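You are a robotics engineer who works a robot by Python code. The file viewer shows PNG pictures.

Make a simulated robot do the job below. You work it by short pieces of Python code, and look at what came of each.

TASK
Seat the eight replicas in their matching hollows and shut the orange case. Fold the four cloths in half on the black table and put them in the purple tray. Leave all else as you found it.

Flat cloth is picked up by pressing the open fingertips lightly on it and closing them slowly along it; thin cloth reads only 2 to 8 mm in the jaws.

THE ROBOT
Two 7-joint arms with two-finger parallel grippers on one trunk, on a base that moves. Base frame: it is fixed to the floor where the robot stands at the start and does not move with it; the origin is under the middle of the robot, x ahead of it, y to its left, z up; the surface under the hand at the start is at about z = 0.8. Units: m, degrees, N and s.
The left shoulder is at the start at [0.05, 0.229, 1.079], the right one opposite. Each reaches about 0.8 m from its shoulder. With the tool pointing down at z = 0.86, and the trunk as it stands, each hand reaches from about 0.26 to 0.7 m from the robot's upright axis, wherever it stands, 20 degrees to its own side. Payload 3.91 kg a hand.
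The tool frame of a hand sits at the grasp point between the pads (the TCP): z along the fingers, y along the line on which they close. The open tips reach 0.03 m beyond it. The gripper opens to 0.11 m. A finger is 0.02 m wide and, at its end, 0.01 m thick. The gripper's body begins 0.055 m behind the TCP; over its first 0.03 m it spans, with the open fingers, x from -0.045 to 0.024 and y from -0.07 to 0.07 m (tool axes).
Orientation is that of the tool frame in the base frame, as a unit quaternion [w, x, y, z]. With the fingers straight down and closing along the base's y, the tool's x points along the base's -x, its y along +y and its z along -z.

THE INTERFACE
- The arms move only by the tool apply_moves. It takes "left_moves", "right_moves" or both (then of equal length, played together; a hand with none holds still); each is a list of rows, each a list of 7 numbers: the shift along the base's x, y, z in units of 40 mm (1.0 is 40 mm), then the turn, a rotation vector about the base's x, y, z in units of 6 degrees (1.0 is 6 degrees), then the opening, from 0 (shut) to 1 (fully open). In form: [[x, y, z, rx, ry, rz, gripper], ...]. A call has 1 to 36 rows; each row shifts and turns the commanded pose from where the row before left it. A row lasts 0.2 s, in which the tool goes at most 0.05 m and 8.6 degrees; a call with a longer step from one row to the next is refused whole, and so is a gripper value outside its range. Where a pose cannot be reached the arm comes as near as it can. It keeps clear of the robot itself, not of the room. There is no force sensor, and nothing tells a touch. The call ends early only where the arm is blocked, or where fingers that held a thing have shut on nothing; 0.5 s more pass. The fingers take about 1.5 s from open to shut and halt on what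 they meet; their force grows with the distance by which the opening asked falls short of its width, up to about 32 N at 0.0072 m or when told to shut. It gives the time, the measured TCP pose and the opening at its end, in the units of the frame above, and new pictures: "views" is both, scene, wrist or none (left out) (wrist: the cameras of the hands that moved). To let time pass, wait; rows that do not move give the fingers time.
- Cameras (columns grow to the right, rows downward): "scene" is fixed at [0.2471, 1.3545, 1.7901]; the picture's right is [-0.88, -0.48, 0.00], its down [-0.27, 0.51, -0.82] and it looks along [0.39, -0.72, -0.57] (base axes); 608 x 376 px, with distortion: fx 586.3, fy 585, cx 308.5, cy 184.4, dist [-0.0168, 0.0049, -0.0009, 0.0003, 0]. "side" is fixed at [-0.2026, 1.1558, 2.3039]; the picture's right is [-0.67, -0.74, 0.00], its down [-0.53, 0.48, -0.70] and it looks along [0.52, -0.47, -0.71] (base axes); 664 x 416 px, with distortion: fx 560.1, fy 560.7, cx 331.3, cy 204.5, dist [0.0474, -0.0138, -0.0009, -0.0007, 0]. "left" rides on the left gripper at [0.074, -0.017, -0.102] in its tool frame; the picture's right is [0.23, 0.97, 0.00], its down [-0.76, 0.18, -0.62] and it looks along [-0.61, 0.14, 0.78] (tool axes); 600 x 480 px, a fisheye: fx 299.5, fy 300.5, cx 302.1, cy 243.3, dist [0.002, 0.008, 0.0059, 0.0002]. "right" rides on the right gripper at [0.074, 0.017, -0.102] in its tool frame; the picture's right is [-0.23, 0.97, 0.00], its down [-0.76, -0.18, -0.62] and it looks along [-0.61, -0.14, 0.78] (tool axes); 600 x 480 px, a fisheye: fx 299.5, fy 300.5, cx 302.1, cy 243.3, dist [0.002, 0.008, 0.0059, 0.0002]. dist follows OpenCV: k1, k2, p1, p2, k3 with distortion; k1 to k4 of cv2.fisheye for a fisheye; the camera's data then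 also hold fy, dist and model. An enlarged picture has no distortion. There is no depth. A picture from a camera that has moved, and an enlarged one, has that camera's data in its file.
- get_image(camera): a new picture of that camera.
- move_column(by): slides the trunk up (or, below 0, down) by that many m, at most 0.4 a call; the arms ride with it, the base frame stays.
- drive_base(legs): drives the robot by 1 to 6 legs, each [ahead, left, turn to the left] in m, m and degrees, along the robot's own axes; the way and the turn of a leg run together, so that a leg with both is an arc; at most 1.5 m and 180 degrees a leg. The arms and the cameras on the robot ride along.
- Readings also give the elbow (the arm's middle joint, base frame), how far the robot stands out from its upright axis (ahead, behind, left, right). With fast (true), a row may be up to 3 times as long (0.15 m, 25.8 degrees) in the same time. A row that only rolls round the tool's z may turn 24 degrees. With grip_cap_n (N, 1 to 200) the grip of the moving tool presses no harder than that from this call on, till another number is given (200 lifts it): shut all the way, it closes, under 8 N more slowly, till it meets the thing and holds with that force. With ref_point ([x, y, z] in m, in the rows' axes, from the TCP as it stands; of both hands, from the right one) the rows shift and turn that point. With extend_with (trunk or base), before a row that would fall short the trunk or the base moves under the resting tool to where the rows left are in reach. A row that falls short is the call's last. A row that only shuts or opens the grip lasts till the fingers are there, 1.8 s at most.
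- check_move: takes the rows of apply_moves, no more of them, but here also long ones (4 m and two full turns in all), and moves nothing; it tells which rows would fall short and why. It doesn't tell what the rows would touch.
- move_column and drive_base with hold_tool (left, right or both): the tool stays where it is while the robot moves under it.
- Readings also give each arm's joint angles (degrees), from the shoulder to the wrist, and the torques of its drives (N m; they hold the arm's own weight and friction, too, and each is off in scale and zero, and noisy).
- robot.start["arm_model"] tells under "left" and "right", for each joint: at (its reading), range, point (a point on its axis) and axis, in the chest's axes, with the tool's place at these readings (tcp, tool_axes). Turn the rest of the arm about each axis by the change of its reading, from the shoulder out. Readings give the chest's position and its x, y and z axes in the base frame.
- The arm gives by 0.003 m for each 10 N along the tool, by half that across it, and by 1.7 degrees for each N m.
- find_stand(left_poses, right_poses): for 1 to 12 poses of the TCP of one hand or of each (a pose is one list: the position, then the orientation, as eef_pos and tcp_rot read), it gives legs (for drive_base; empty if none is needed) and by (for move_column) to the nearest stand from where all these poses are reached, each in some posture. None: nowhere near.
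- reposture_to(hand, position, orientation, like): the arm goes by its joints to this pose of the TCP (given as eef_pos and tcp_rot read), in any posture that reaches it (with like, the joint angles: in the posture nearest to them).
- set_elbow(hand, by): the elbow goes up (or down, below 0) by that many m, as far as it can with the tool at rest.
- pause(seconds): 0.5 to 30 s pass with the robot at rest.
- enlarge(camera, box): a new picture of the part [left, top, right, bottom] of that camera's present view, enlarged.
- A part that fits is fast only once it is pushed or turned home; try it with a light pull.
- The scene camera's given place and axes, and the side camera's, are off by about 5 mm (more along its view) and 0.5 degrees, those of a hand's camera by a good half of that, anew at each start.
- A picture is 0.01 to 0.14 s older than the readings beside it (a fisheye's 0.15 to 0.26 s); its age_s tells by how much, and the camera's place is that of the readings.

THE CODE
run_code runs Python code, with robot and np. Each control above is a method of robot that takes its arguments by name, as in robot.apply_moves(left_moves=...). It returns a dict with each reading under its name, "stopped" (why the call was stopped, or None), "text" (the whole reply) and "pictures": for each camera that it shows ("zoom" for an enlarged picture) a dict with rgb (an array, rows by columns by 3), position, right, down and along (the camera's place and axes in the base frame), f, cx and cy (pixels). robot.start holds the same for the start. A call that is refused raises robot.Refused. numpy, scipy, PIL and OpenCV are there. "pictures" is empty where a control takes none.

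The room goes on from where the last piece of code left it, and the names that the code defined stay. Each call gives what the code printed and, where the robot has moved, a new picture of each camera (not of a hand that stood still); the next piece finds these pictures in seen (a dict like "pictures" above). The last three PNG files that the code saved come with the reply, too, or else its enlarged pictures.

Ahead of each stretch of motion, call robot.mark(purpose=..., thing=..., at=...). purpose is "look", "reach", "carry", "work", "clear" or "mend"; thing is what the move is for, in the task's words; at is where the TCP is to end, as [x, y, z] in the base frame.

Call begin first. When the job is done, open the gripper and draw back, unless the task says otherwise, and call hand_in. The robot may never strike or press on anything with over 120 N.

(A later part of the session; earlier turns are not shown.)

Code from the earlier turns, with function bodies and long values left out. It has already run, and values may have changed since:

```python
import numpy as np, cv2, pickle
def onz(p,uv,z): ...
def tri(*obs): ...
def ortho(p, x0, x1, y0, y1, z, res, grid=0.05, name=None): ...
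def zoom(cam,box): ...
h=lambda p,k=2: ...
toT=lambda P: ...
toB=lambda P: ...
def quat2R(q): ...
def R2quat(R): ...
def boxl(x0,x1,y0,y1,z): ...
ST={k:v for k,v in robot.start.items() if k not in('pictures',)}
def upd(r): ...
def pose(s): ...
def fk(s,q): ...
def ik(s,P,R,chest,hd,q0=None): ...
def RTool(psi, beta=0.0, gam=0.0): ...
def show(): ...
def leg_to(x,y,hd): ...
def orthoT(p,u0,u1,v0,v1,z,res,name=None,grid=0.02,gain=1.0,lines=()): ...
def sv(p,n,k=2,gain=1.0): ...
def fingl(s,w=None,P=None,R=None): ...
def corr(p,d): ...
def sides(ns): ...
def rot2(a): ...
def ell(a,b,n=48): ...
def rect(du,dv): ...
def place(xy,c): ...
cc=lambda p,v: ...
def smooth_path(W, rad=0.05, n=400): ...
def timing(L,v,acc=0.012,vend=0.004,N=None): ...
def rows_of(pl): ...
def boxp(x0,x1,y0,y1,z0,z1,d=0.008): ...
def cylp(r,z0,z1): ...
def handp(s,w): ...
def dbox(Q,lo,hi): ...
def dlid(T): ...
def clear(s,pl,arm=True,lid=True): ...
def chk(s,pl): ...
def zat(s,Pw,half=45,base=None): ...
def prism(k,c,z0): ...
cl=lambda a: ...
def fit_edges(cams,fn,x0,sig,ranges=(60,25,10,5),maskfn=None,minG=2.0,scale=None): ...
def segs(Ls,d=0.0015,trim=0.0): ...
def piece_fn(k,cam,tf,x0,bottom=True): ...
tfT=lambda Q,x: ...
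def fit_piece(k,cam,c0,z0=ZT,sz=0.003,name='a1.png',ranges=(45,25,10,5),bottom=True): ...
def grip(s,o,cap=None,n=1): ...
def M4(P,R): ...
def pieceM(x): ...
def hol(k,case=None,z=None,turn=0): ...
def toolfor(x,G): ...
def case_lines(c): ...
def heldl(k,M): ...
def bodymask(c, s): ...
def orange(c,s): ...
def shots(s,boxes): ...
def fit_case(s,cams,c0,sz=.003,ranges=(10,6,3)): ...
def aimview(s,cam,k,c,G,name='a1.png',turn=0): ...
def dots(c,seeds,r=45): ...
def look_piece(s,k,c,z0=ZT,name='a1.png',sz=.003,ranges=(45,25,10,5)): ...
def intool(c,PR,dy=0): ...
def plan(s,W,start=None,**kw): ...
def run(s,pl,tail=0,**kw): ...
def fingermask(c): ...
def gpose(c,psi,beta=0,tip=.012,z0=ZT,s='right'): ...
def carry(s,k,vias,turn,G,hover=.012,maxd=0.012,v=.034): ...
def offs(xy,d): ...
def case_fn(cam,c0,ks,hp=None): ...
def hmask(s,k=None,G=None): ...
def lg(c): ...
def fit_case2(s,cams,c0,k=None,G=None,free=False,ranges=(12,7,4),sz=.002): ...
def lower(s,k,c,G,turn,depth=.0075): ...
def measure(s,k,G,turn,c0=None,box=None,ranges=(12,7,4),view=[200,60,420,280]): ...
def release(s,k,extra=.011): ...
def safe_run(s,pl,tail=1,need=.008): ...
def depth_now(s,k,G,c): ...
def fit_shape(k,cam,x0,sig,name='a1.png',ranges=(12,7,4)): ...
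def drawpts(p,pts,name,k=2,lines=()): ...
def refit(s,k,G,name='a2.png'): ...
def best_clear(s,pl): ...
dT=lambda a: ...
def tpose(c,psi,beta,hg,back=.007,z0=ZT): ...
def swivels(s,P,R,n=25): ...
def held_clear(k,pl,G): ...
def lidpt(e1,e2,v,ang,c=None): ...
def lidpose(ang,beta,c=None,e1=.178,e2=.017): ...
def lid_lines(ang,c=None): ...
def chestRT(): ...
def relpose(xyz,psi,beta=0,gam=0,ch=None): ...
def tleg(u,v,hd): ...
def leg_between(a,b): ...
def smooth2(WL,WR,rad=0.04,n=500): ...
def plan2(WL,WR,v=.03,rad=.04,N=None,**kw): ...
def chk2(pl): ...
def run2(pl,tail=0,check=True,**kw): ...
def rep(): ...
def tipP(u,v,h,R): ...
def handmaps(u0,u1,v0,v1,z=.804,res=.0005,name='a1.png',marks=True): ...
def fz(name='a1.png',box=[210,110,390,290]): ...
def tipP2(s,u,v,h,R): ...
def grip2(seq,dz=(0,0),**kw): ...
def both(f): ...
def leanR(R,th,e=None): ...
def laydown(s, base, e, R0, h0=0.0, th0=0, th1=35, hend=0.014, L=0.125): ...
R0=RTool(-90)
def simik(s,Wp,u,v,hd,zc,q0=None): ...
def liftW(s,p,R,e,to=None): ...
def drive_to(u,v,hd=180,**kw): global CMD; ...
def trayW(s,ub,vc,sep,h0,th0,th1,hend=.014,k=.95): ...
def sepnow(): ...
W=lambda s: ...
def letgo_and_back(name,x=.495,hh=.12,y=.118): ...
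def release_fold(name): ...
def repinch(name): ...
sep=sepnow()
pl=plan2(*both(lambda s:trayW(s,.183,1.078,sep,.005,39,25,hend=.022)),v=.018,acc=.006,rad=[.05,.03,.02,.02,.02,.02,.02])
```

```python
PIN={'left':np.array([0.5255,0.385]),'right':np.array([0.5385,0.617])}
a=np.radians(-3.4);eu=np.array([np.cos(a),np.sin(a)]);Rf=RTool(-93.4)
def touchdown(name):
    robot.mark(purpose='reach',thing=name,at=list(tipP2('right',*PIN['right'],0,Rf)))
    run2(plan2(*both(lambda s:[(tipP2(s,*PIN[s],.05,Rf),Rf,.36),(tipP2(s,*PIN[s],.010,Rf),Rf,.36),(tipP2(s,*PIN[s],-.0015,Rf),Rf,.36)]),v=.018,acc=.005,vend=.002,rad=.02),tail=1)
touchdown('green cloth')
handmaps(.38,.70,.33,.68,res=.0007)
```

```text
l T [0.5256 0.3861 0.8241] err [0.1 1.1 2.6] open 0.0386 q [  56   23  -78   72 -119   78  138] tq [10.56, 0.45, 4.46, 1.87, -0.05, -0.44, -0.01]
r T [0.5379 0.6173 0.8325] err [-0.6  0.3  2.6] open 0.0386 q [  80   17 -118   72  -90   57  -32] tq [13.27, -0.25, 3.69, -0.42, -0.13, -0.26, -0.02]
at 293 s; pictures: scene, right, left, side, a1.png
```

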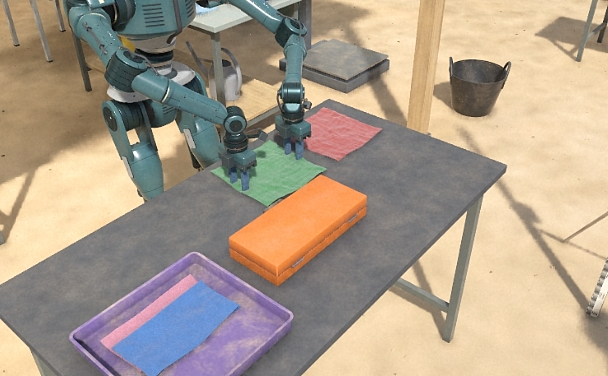

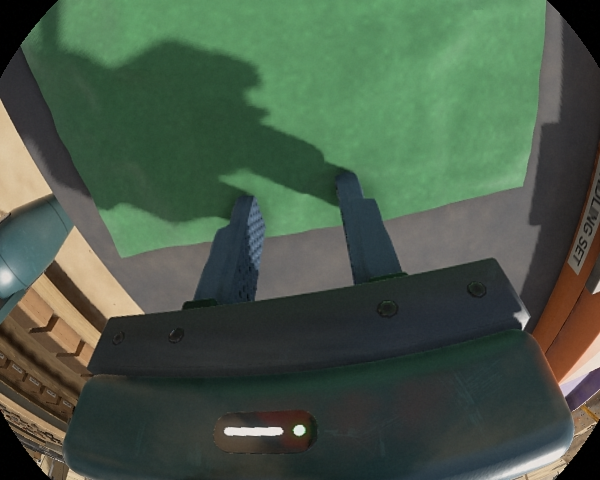

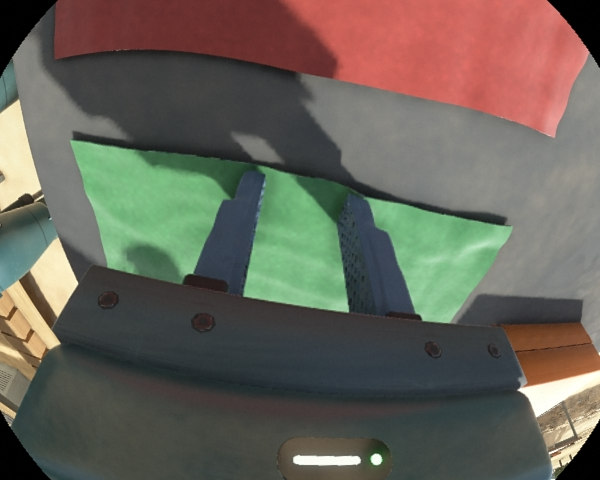

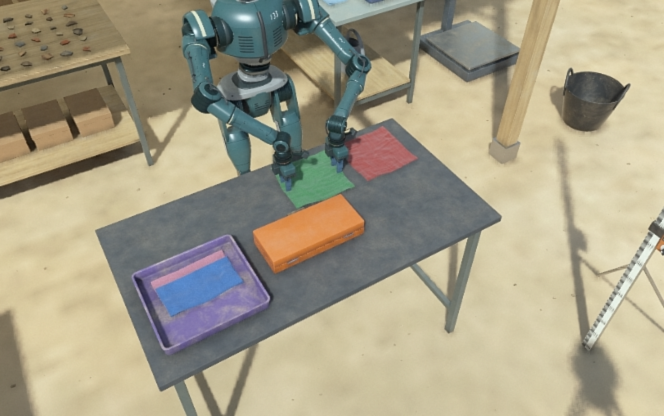

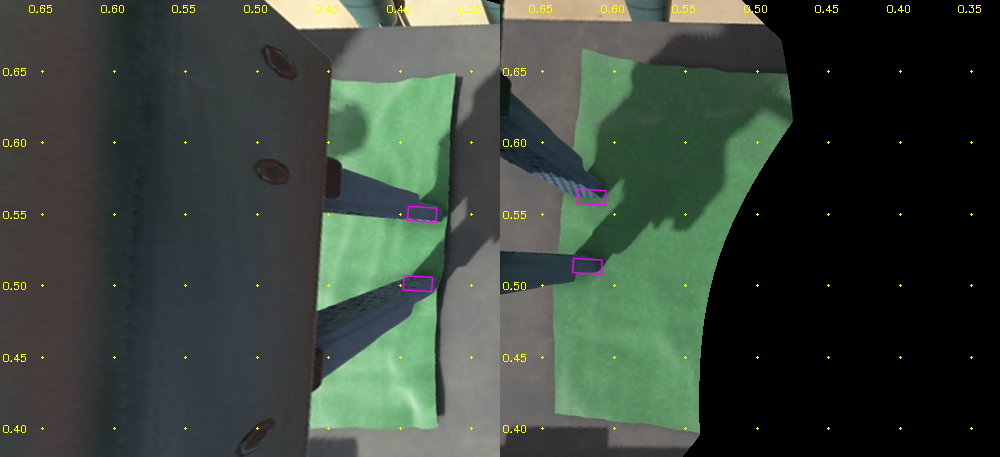

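```python
def pinch_lift(name):
    global pl
    robot.mark(purpose='work',thing=name,at=list(tipP2('right',*(PIN['right']-eu*.035),.135,Rf)))
    grip2([.32,.28,.24,.20,.16,.12,0,0])
    if min(ST['left_opening'],ST['right_opening'])<.0015: print('no hold');return
    run2(plan2(*both(lambda s:[(tipP2(s,*(PIN[s]+eu*a),b,Rf),Rf,0) for a,b in((0,.06),(-.012,.105),(-.035,.135))]),v=.018,acc=.006))
    for th in (26,22,18):
        pl=plan2(*both(lambda s:laydown(s,PIN[s]-eu*.035,eu,Rf,th1=th)),v=.014,acc=.006,rad=.02)
        if chk2(pl): print('ok',th);break
pinch_lift('green cloth')
sv(zoom('scene',[180,90,380,240]),'a1.png',2)
```

```text
None
l T [0.5247 0.387  0.8242] err [-0.8  2.   2.7] open 0.0023 q [  56   23  -78   72 -120   78  138] tq [9.92, 0.94, 3.97, 1.73, 0.01, 0.06, 0.0]
r T [0.5376 0.6174 0.8325] err [-0.9  0.4  2.6] open 0.0023 q [  80   17 -118   72  -90   57  -32] tq [12.66, -0.12, 3.56, -0.58, -0.09, -0.06, 0.0]
l T [0.4898 0.3883 0.9578] err [-0.8  1.2 -0.2] open 0.0023 q [  68   24  -72   76 -112   93  138] tq [13.89, 1.86, 6.27, 2.05, -0.23, 0.35, -0.04]
r T [0.5033 0.6196 0.9654] err [-0.2  0.6 -1. ] open 0.0023 q [  93   20 -113   75  -81   70  -36] tq [16.23, 0.5, 5.31, -1.65, -0.3, 0.24, -0.01]
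ok 26
at 299 s; pictures: scene, right, left, side, a1.png
```

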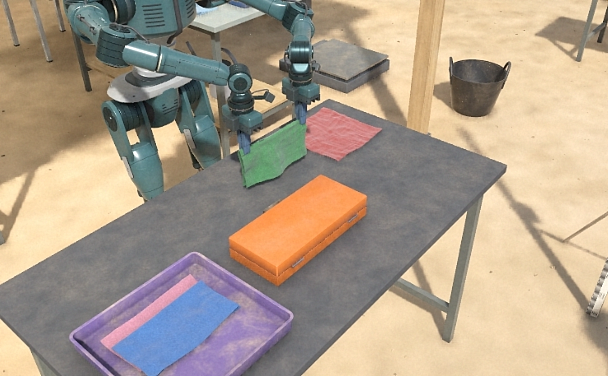

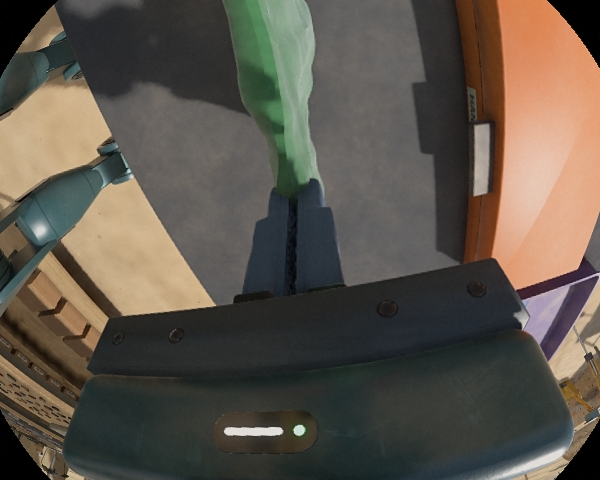

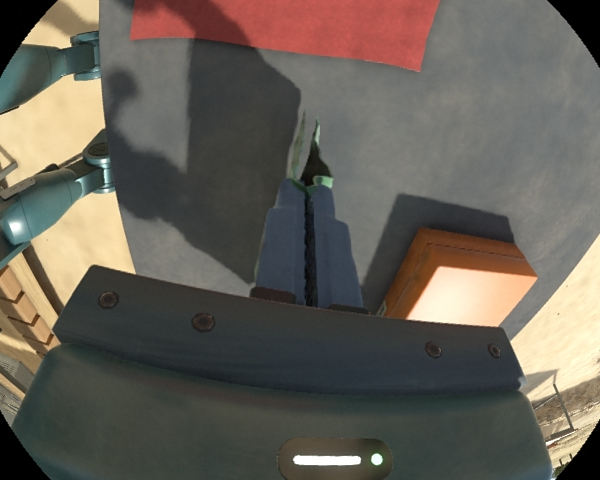

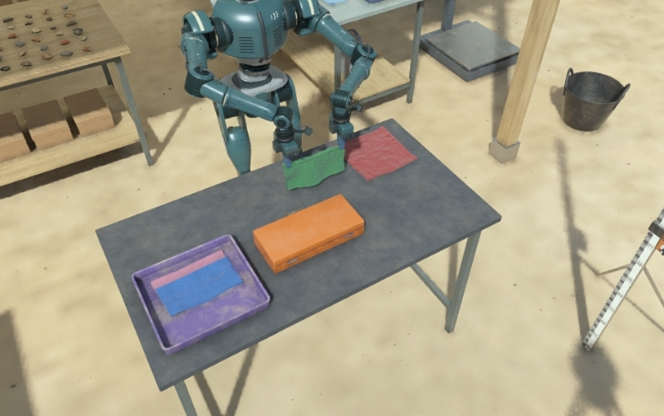

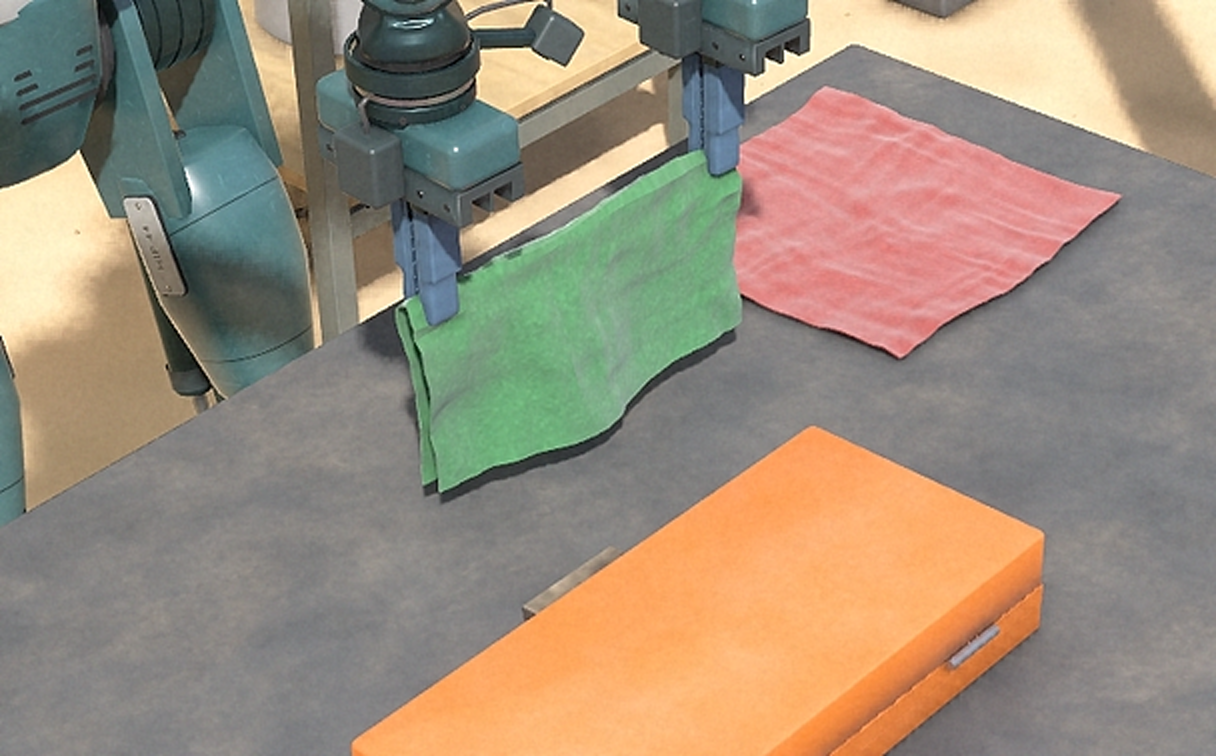

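```python
robot.mark(purpose='work',thing='green cloth',at=list(pl['right'][0][-1,:3]))
run2(pl)
sv(zoom('scene',[180,90,380,240]),'a1.png',2)
```

```text
l T [0.629  0.3803 0.8334] err [ 0.1  1.5 -0.5] open 0.0023 q [  45   39  -87  113 -158   75  171] tq [8.25, 2.65, 4.99, 2.69, -0.63, 0.38, 0.04]
r T [0.6416 0.6113 0.8418] err [-0.3  0.4 -0.5] open 0.0023 q [  82   24 -129  112 -146   63   25] tq [11.56, 1.03, 3.68, 0.98, -0.1, 0.73, -0.07]
at 303 s; pictures: scene, right, left, side, a1.png
```

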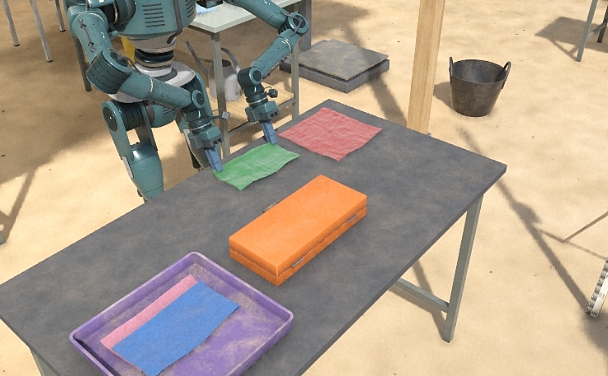

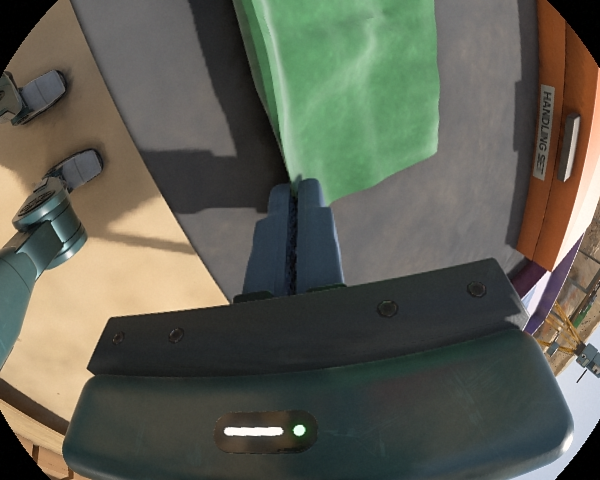

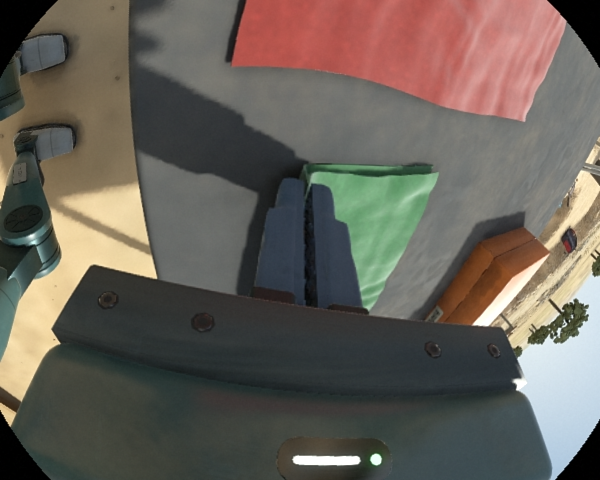

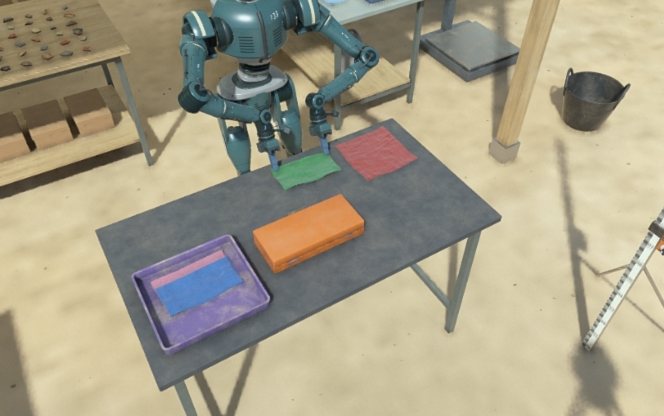

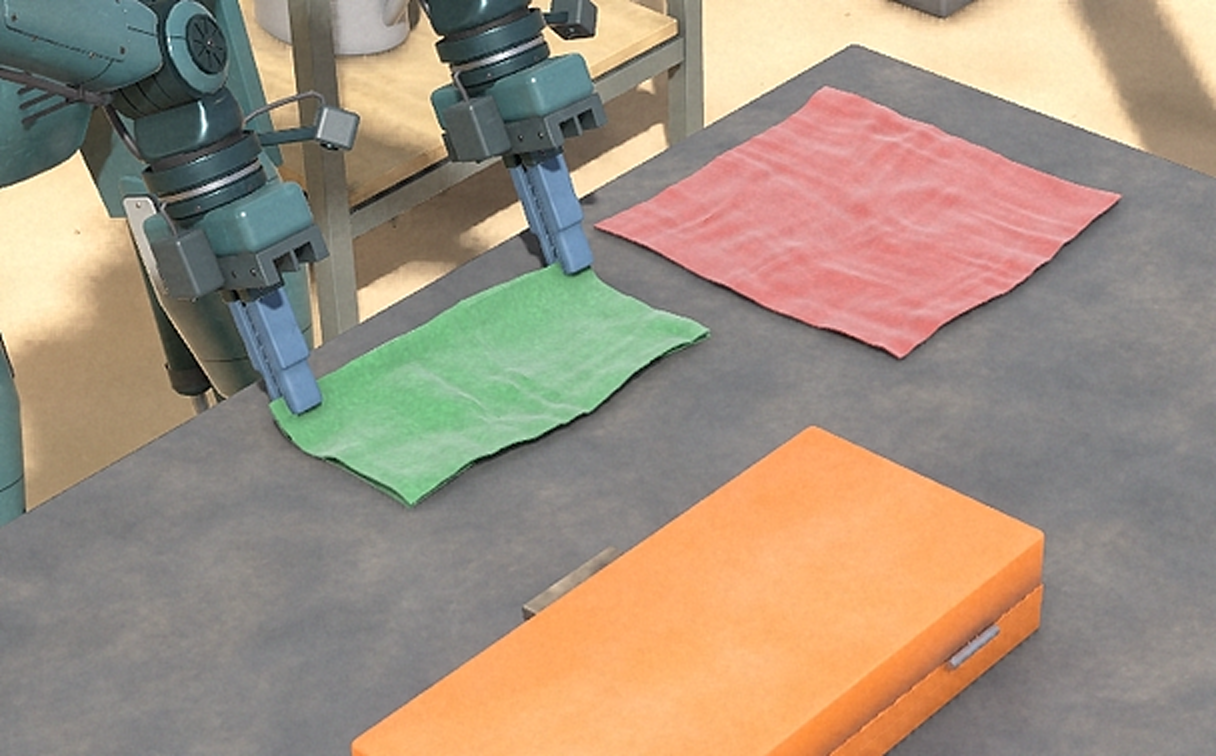

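```python
release_fold('green cloth')
handmaps(.44,.70,.33,.68,z=.806,res=.0007)
sv(zoom('scene',[180,90,380,240]),'a2.png',2)
```

```text
None
l T [0.6285 0.3791 0.8331] err [-0.4  0.2 -0.8] open 0.0162 q [  45   40  -86  113 -158   75  171] tq [8.57, 0.91, 5.13, 3.75, -0.46, -0.04, 0.01]
r T [0.6413 0.6122 0.8417] err [-0.6  1.4 -0.6] open 0.0162 q [  82   25 -129  112 -146   63   25] tq [11.0, 0.72, 4.52, 1.87, -0.44, 0.13, -0.05]
l T [0.6197 0.3802 0.8726] err [-0.3  0.8 -0.3] open 0.0403 q [  54   37  -80  106 -126   84  158] tq [9.88, 1.34, 5.89, 3.0, -0.12, -0.05, 0.0]
r T [0.6325 0.6127 0.8812] err [-0.5  1.3 -0.1] open 0.0403 q [  91   26 -125  106 -106   56   -3] tq [12.67, 0.74, 5.28, 0.47, -0.22, -0.03, 0.01]
at 306 s; pictures: scene, right, left, side, a1.png, a2.png
```

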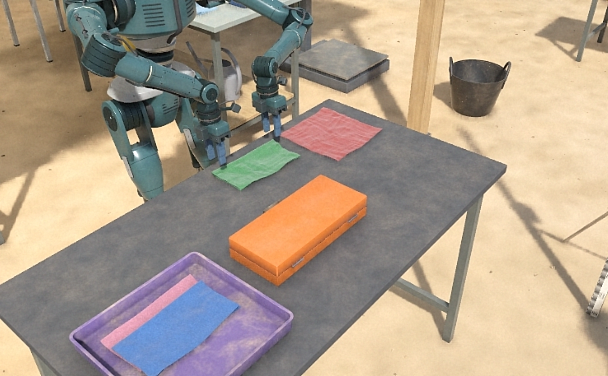

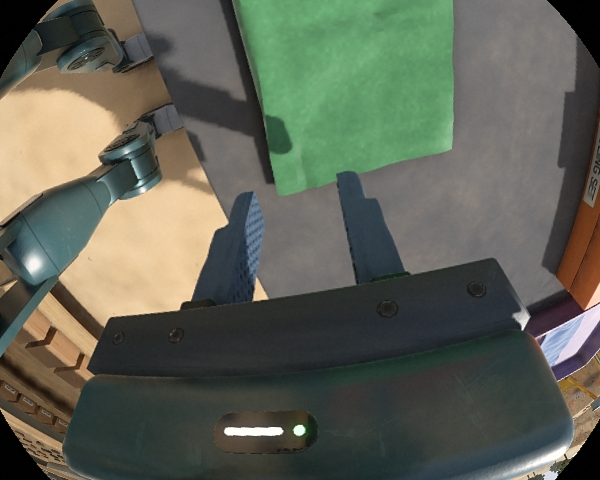

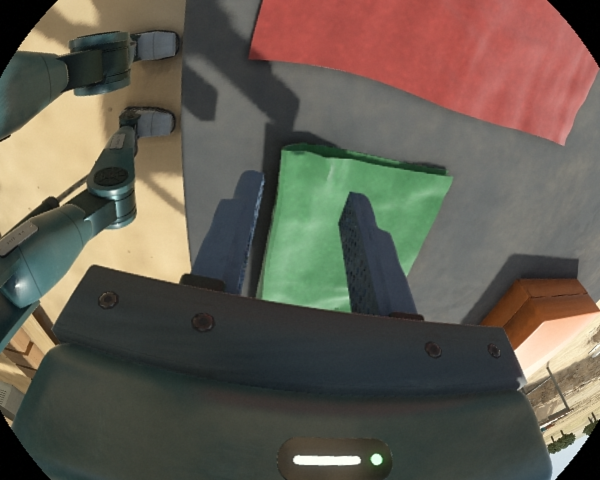

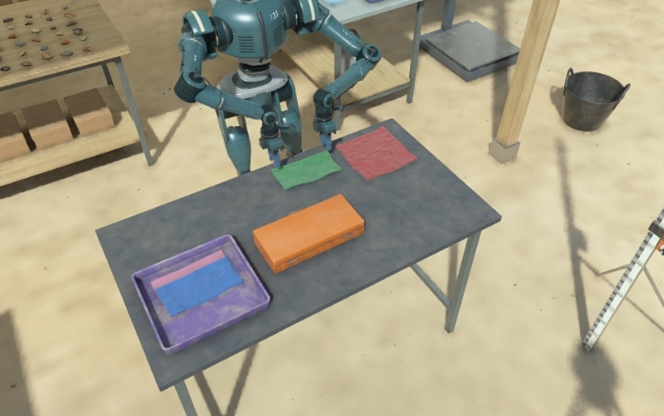

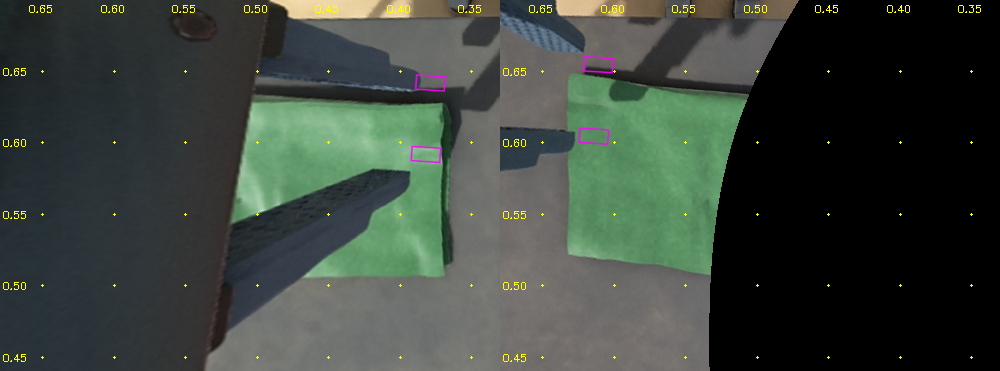

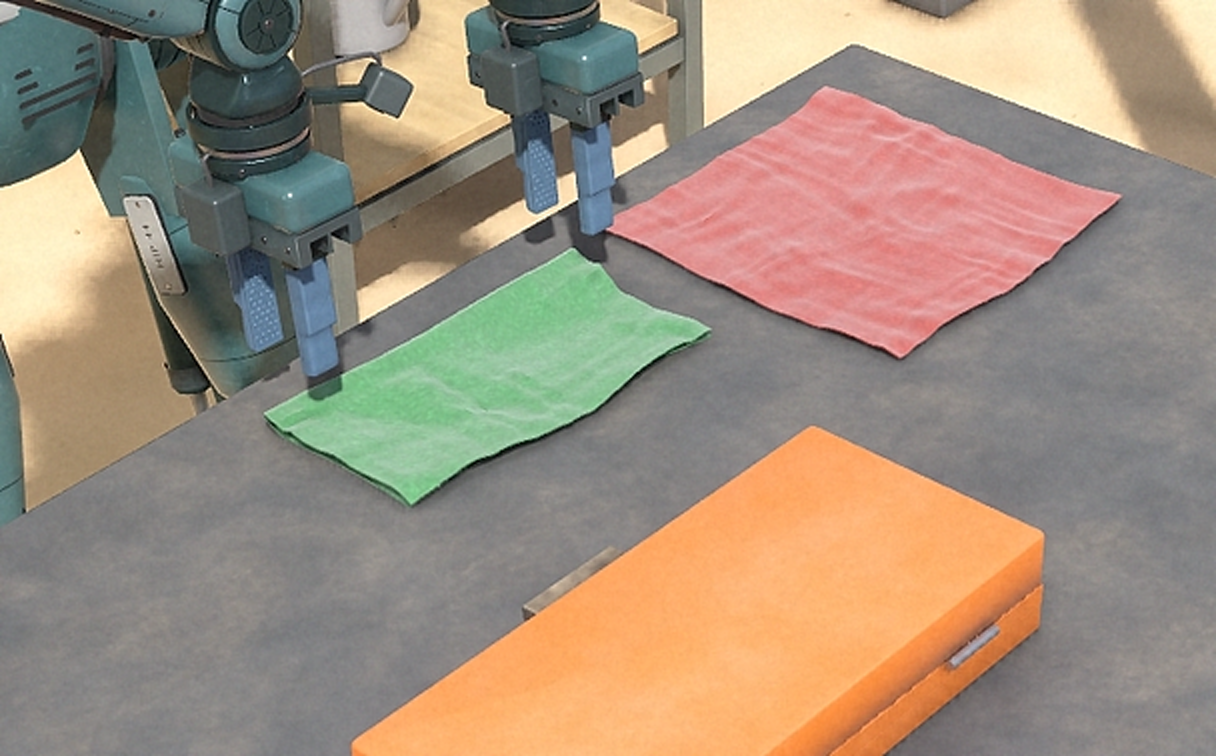

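```python
PIN2={'left':np.array([0.619,0.380]),'right':np.array([0.6345,0.612])}
repinch('green cloth')
sv(zoom('scene',[180,90,380,240]),'a1.png',2)
if min(ST['left_opening'],ST['right_opening'])>.0015:
    sep=sepnow()
    robot.mark(purpose='carry',thing='green cloth',at=list(trayW('right',.147,1.078,sep,.005,42,28,hend=.027)[-1][0]))
    run2(plan2(*both(lambda s:liftW(s,PIN2[s],Rf,eu)),v=.022,acc=.006))
    sv(zoom('scene',[180,90,380,240]),'a2.png',2)
```

```text
l T [0.6192 0.3812 0.8258] err [0.2 1.2 2.8] open 0.031 q [  50   33  -81   96 -125   80  153] tq [8.56, 0.78, 4.34, 2.08, -0.14, -0.2, 0.03]
r T [0.6346 0.6131 0.8332] err [0.1 1.1 1.8] open 0.0314 q [  84   23 -125   96 -102   54  -11] tq [10.7, -0.69, 3.64, 0.39, -0.03, -0.27, -0.06]
None
l T [0.6179 0.3819 0.8267] err [-1.1  1.9  3.7] open 0.0076 q [  50   33  -81   96 -124   80  153] tq [7.51, 1.48, 3.53, 1.54, 0.03, -0.06, 0.01]
r T [0.634  0.612  0.8332] err [-0.5 -0.   1.8] open 0.0023 q [  84   23 -125   96 -102   54  -10] tq [10.57, 0.2, 3.31, 0.62, 0.17, 0.12, -0.06]
l T [0.5191 0.3873 1.0074] err [-0.1  1.4 -0.6] open 0.0026 q [  70   28  -70   87 -108   99  144] tq [13.27, 1.07, 6.4, 1.75, -0.09, 0.11, 0.01]
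r T [0.5347 0.6183 1.0161] err [ 0.   0.3 -0.3] open 0.0023 q [ 101   24 -113   86  -78   73  -31] tq [15.35, 0.72, 5.82, -1.46, -0.08, 0.13, -0.08]
at 318 s; pictures: scene, right, left, side, a1.png, a2.png
```

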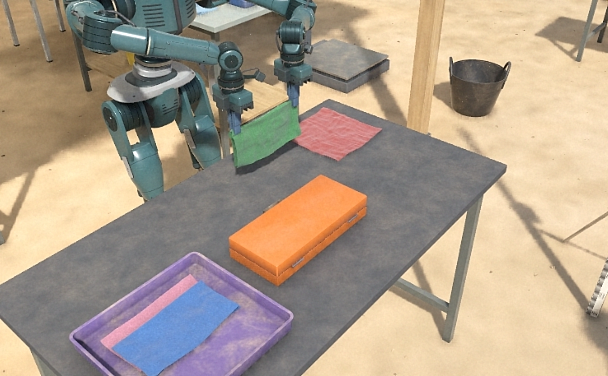

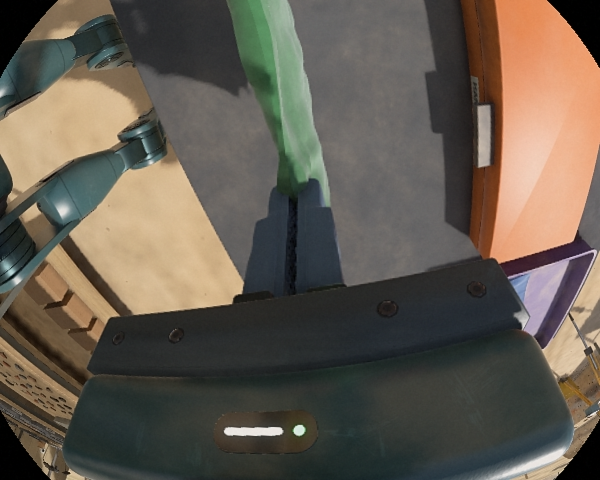

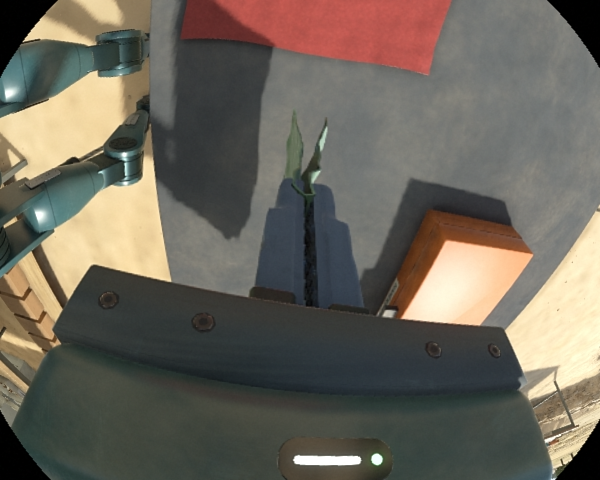

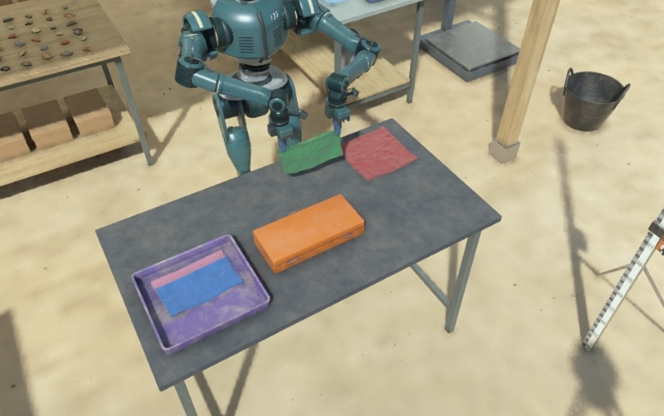

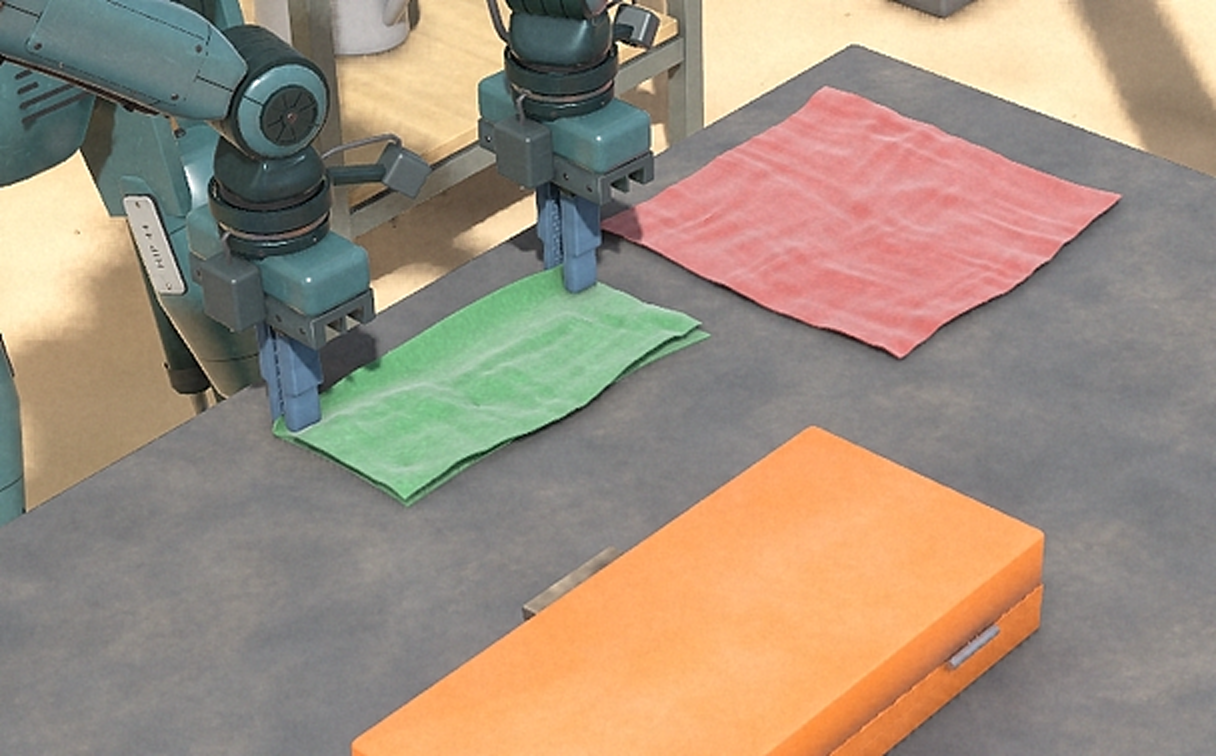

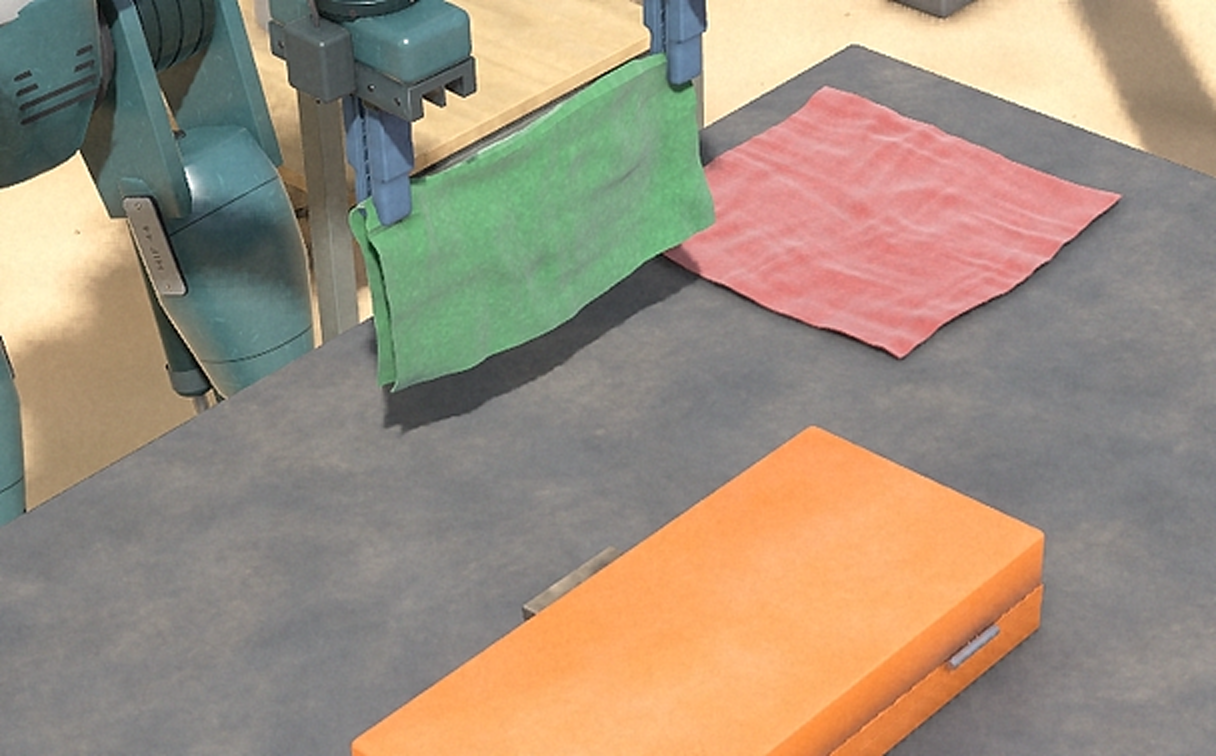

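```python
drive_to(.888,1.003,176)
sep=sepnow()
pl=plan2(*both(lambda s:trayW(s,.147,1.078,sep,.005,41,27,hend=.027)),v=.018,acc=.006,rad=[.05,.03,.02,.02,.02,.02,.02])
print(chk2(pl),len(pl['left'][0]))
handmaps(.05,.45,.88,1.28,z=.81,res=.001,marks=False)
sv(zoom('side',[60,100,300,260]),'a2.png',2)
```

```text
base [0.8889 1.0177] 176.3 None t 324.5
l T [0.3719 0.9237 1.0072] err [0. 0. 0.] open 0.0026 q [  70   28  -70   87 -108   99  144] tq [13.09, 0.98, 6.56, 1.62, -0.13, 0.21, -0.01]
r T [0.3891 1.1551 1.0158] err [0. 0. 0.] open 0.0023 q [ 101   24 -113   86  -78   73  -31] tq [14.97, 0.3, 6.07, -1.65, -0.05, 0.14, -0.03]
True 26
at 325 s; pictures: scene, right, left, side, a1.png, a2.png
```

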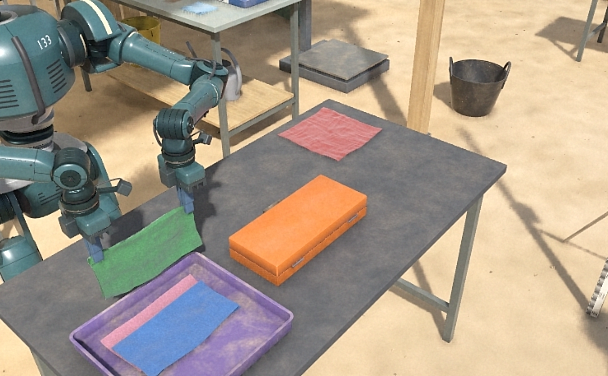

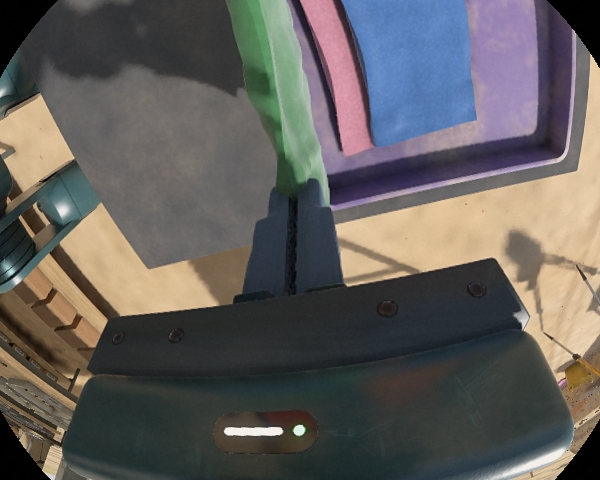

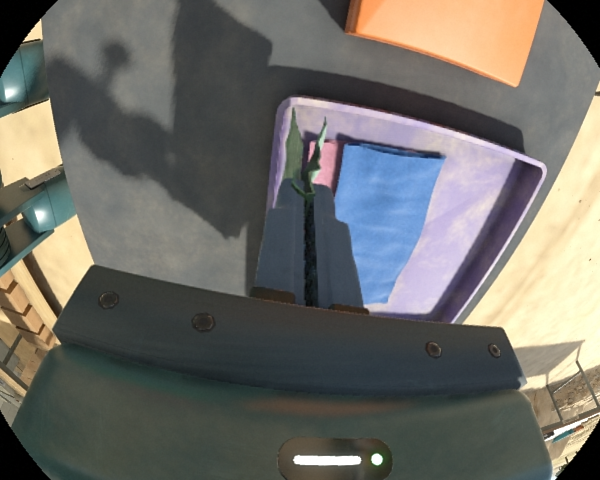

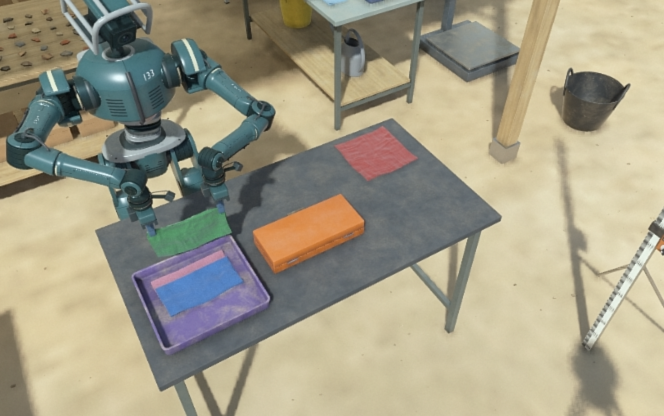

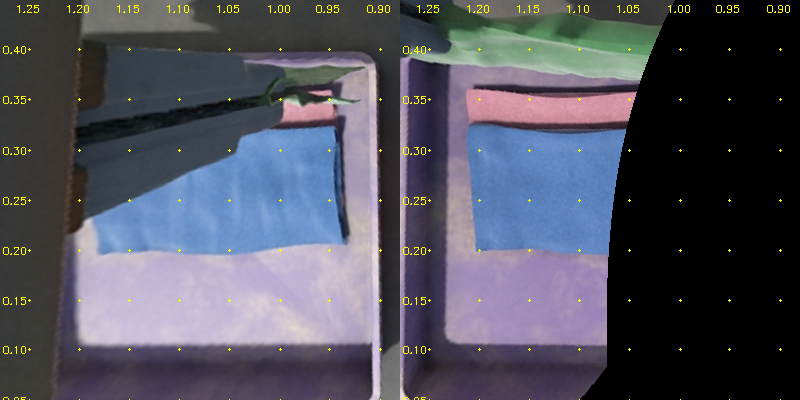

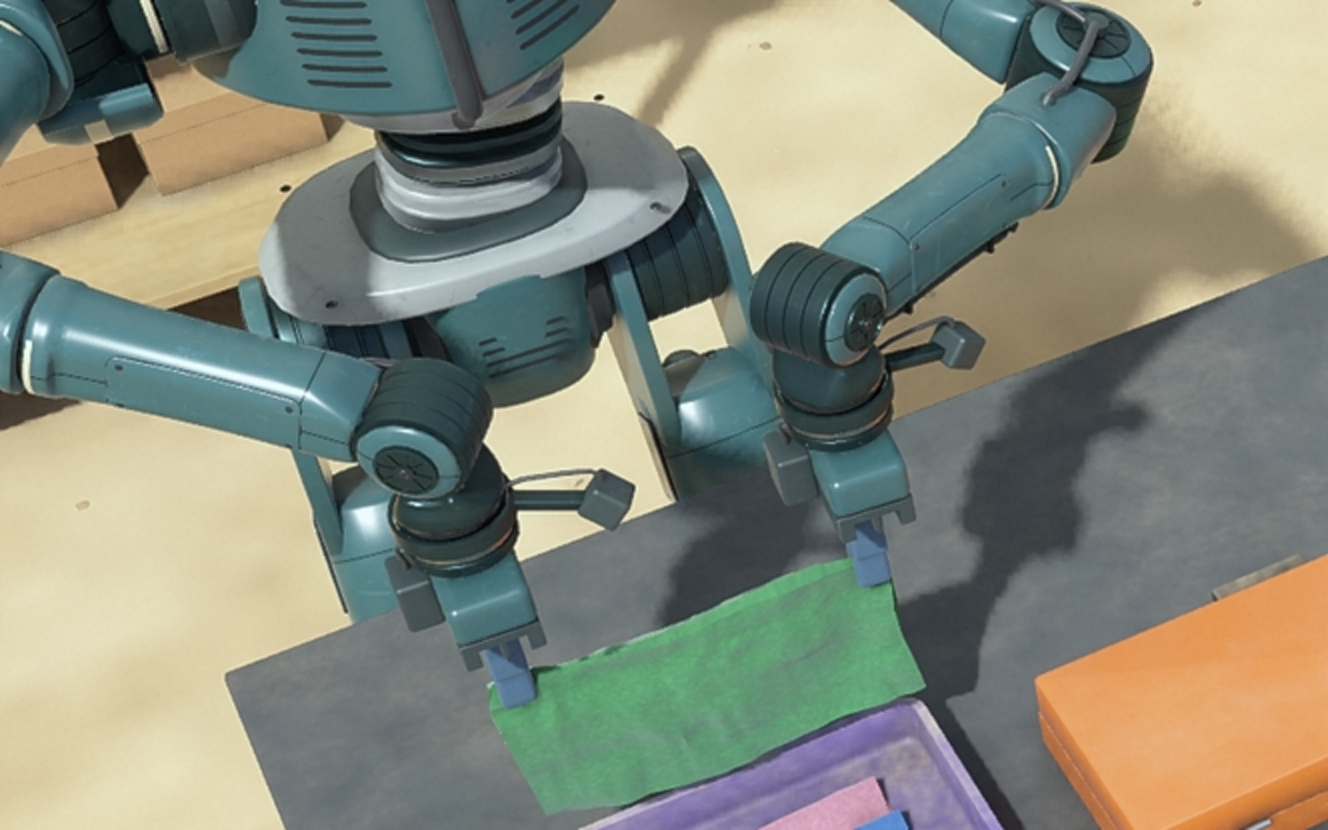

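```python
run2(pl)
sv(zoom('scene',[60,220,300,376]),'a2.png',2)
```

```text
l T [0.2802 0.9615 0.8518] err [ 0.4 -0.5  0.2] open 0.0026 q [  59   16  -80   66 -141   63  151] tq [13.85, 0.2, 5.71, 2.85, -0.42, -0.1, 0.04]
r T [0.2806 1.1929 0.8605] err [ 0.8 -1.1  0.5] open 0.0023 q [  83   19 -122   67 -112   40  -26] tq [16.18, 0.74, 4.7, -0.8, -0.22, -0.21, -0.01]
at 330 s; pictures: scene, right, left, side, a2.png
```

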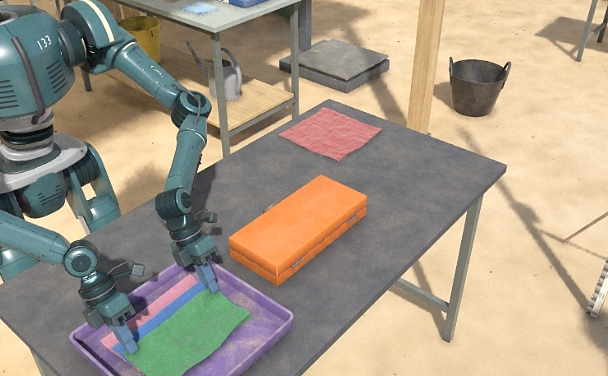

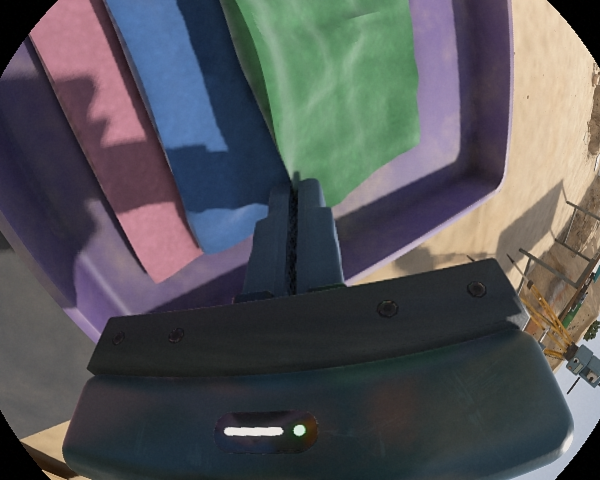

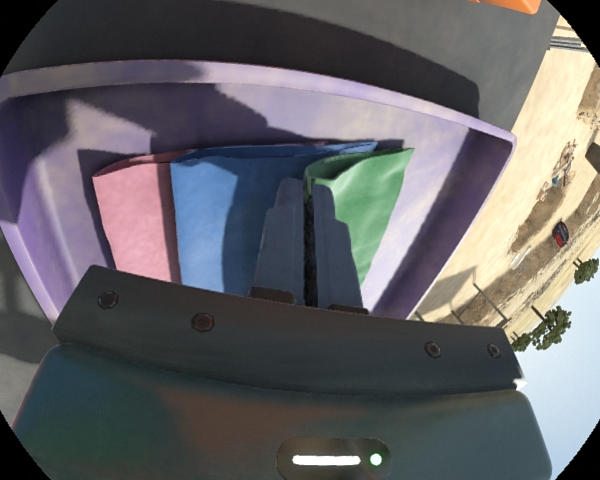

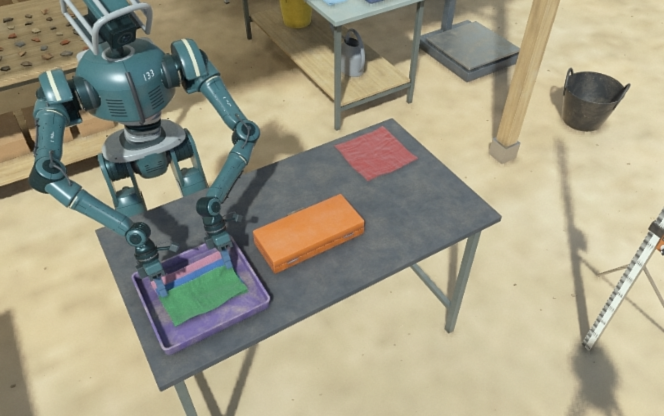

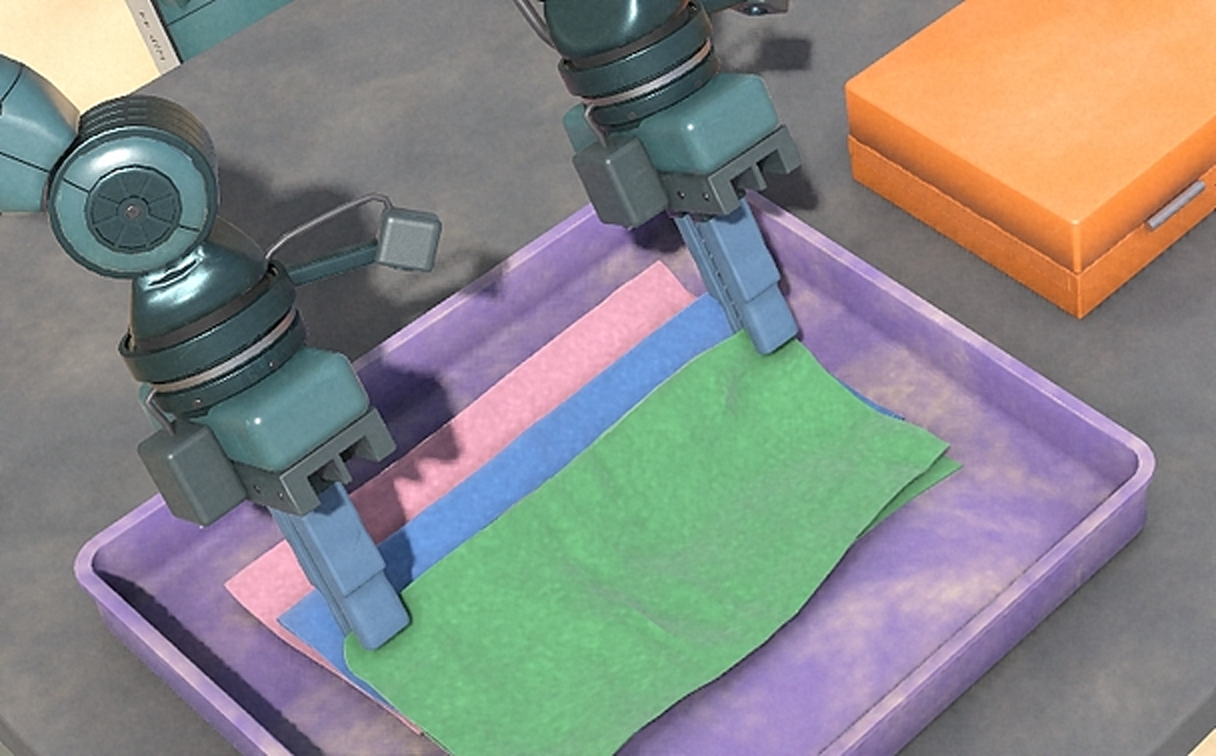

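```python
import cv2
p=seen['side']
def floorpt(p,px,py,z=0,dist=(0.0474,-0.0138,-0.0009,-0.0007,0),K=np.array([[560.1,0,331.3],[0,560.7,204.5],[0,0,1]])):
    x,y=cv2.undistortPoints(np.array([[[px,py]]],float),K,np.array(dist))[0,0]
    d=np.array(p['right'])*x+np.array(p['down'])*y+np.array(p['along']);o=np.array(p['position']);return toT(o+d*(z-o[2])/d[2])
for n,(x,y) in dict(benchleg=(337,129),benchleg2=(410,102),benchleg3=(250,40),post=(497,160),post2=(512,163),scale=(470,82),rack=(150,165)).items(): print(n,floorpt(p,x,y))
sv(zoom('side',[200,0,540,210]),'a2.png',2)
```

```text
benchleg [ 1.6217 -0.2896  0.    ]
benchleg2 [ 1.6164 -0.8874  0.    ]
benchleg3 [ 2.9665 -0.2934  0.    ]
post [ 0.8375 -0.9786  0.    ]
post2 [ 0.7684 -1.0377  0.    ]
scale [ 1.5885 -1.4096  0.    ]
rack [1.9092 0.8866 0.    ]
at 330 s; pictures: a2.png
```

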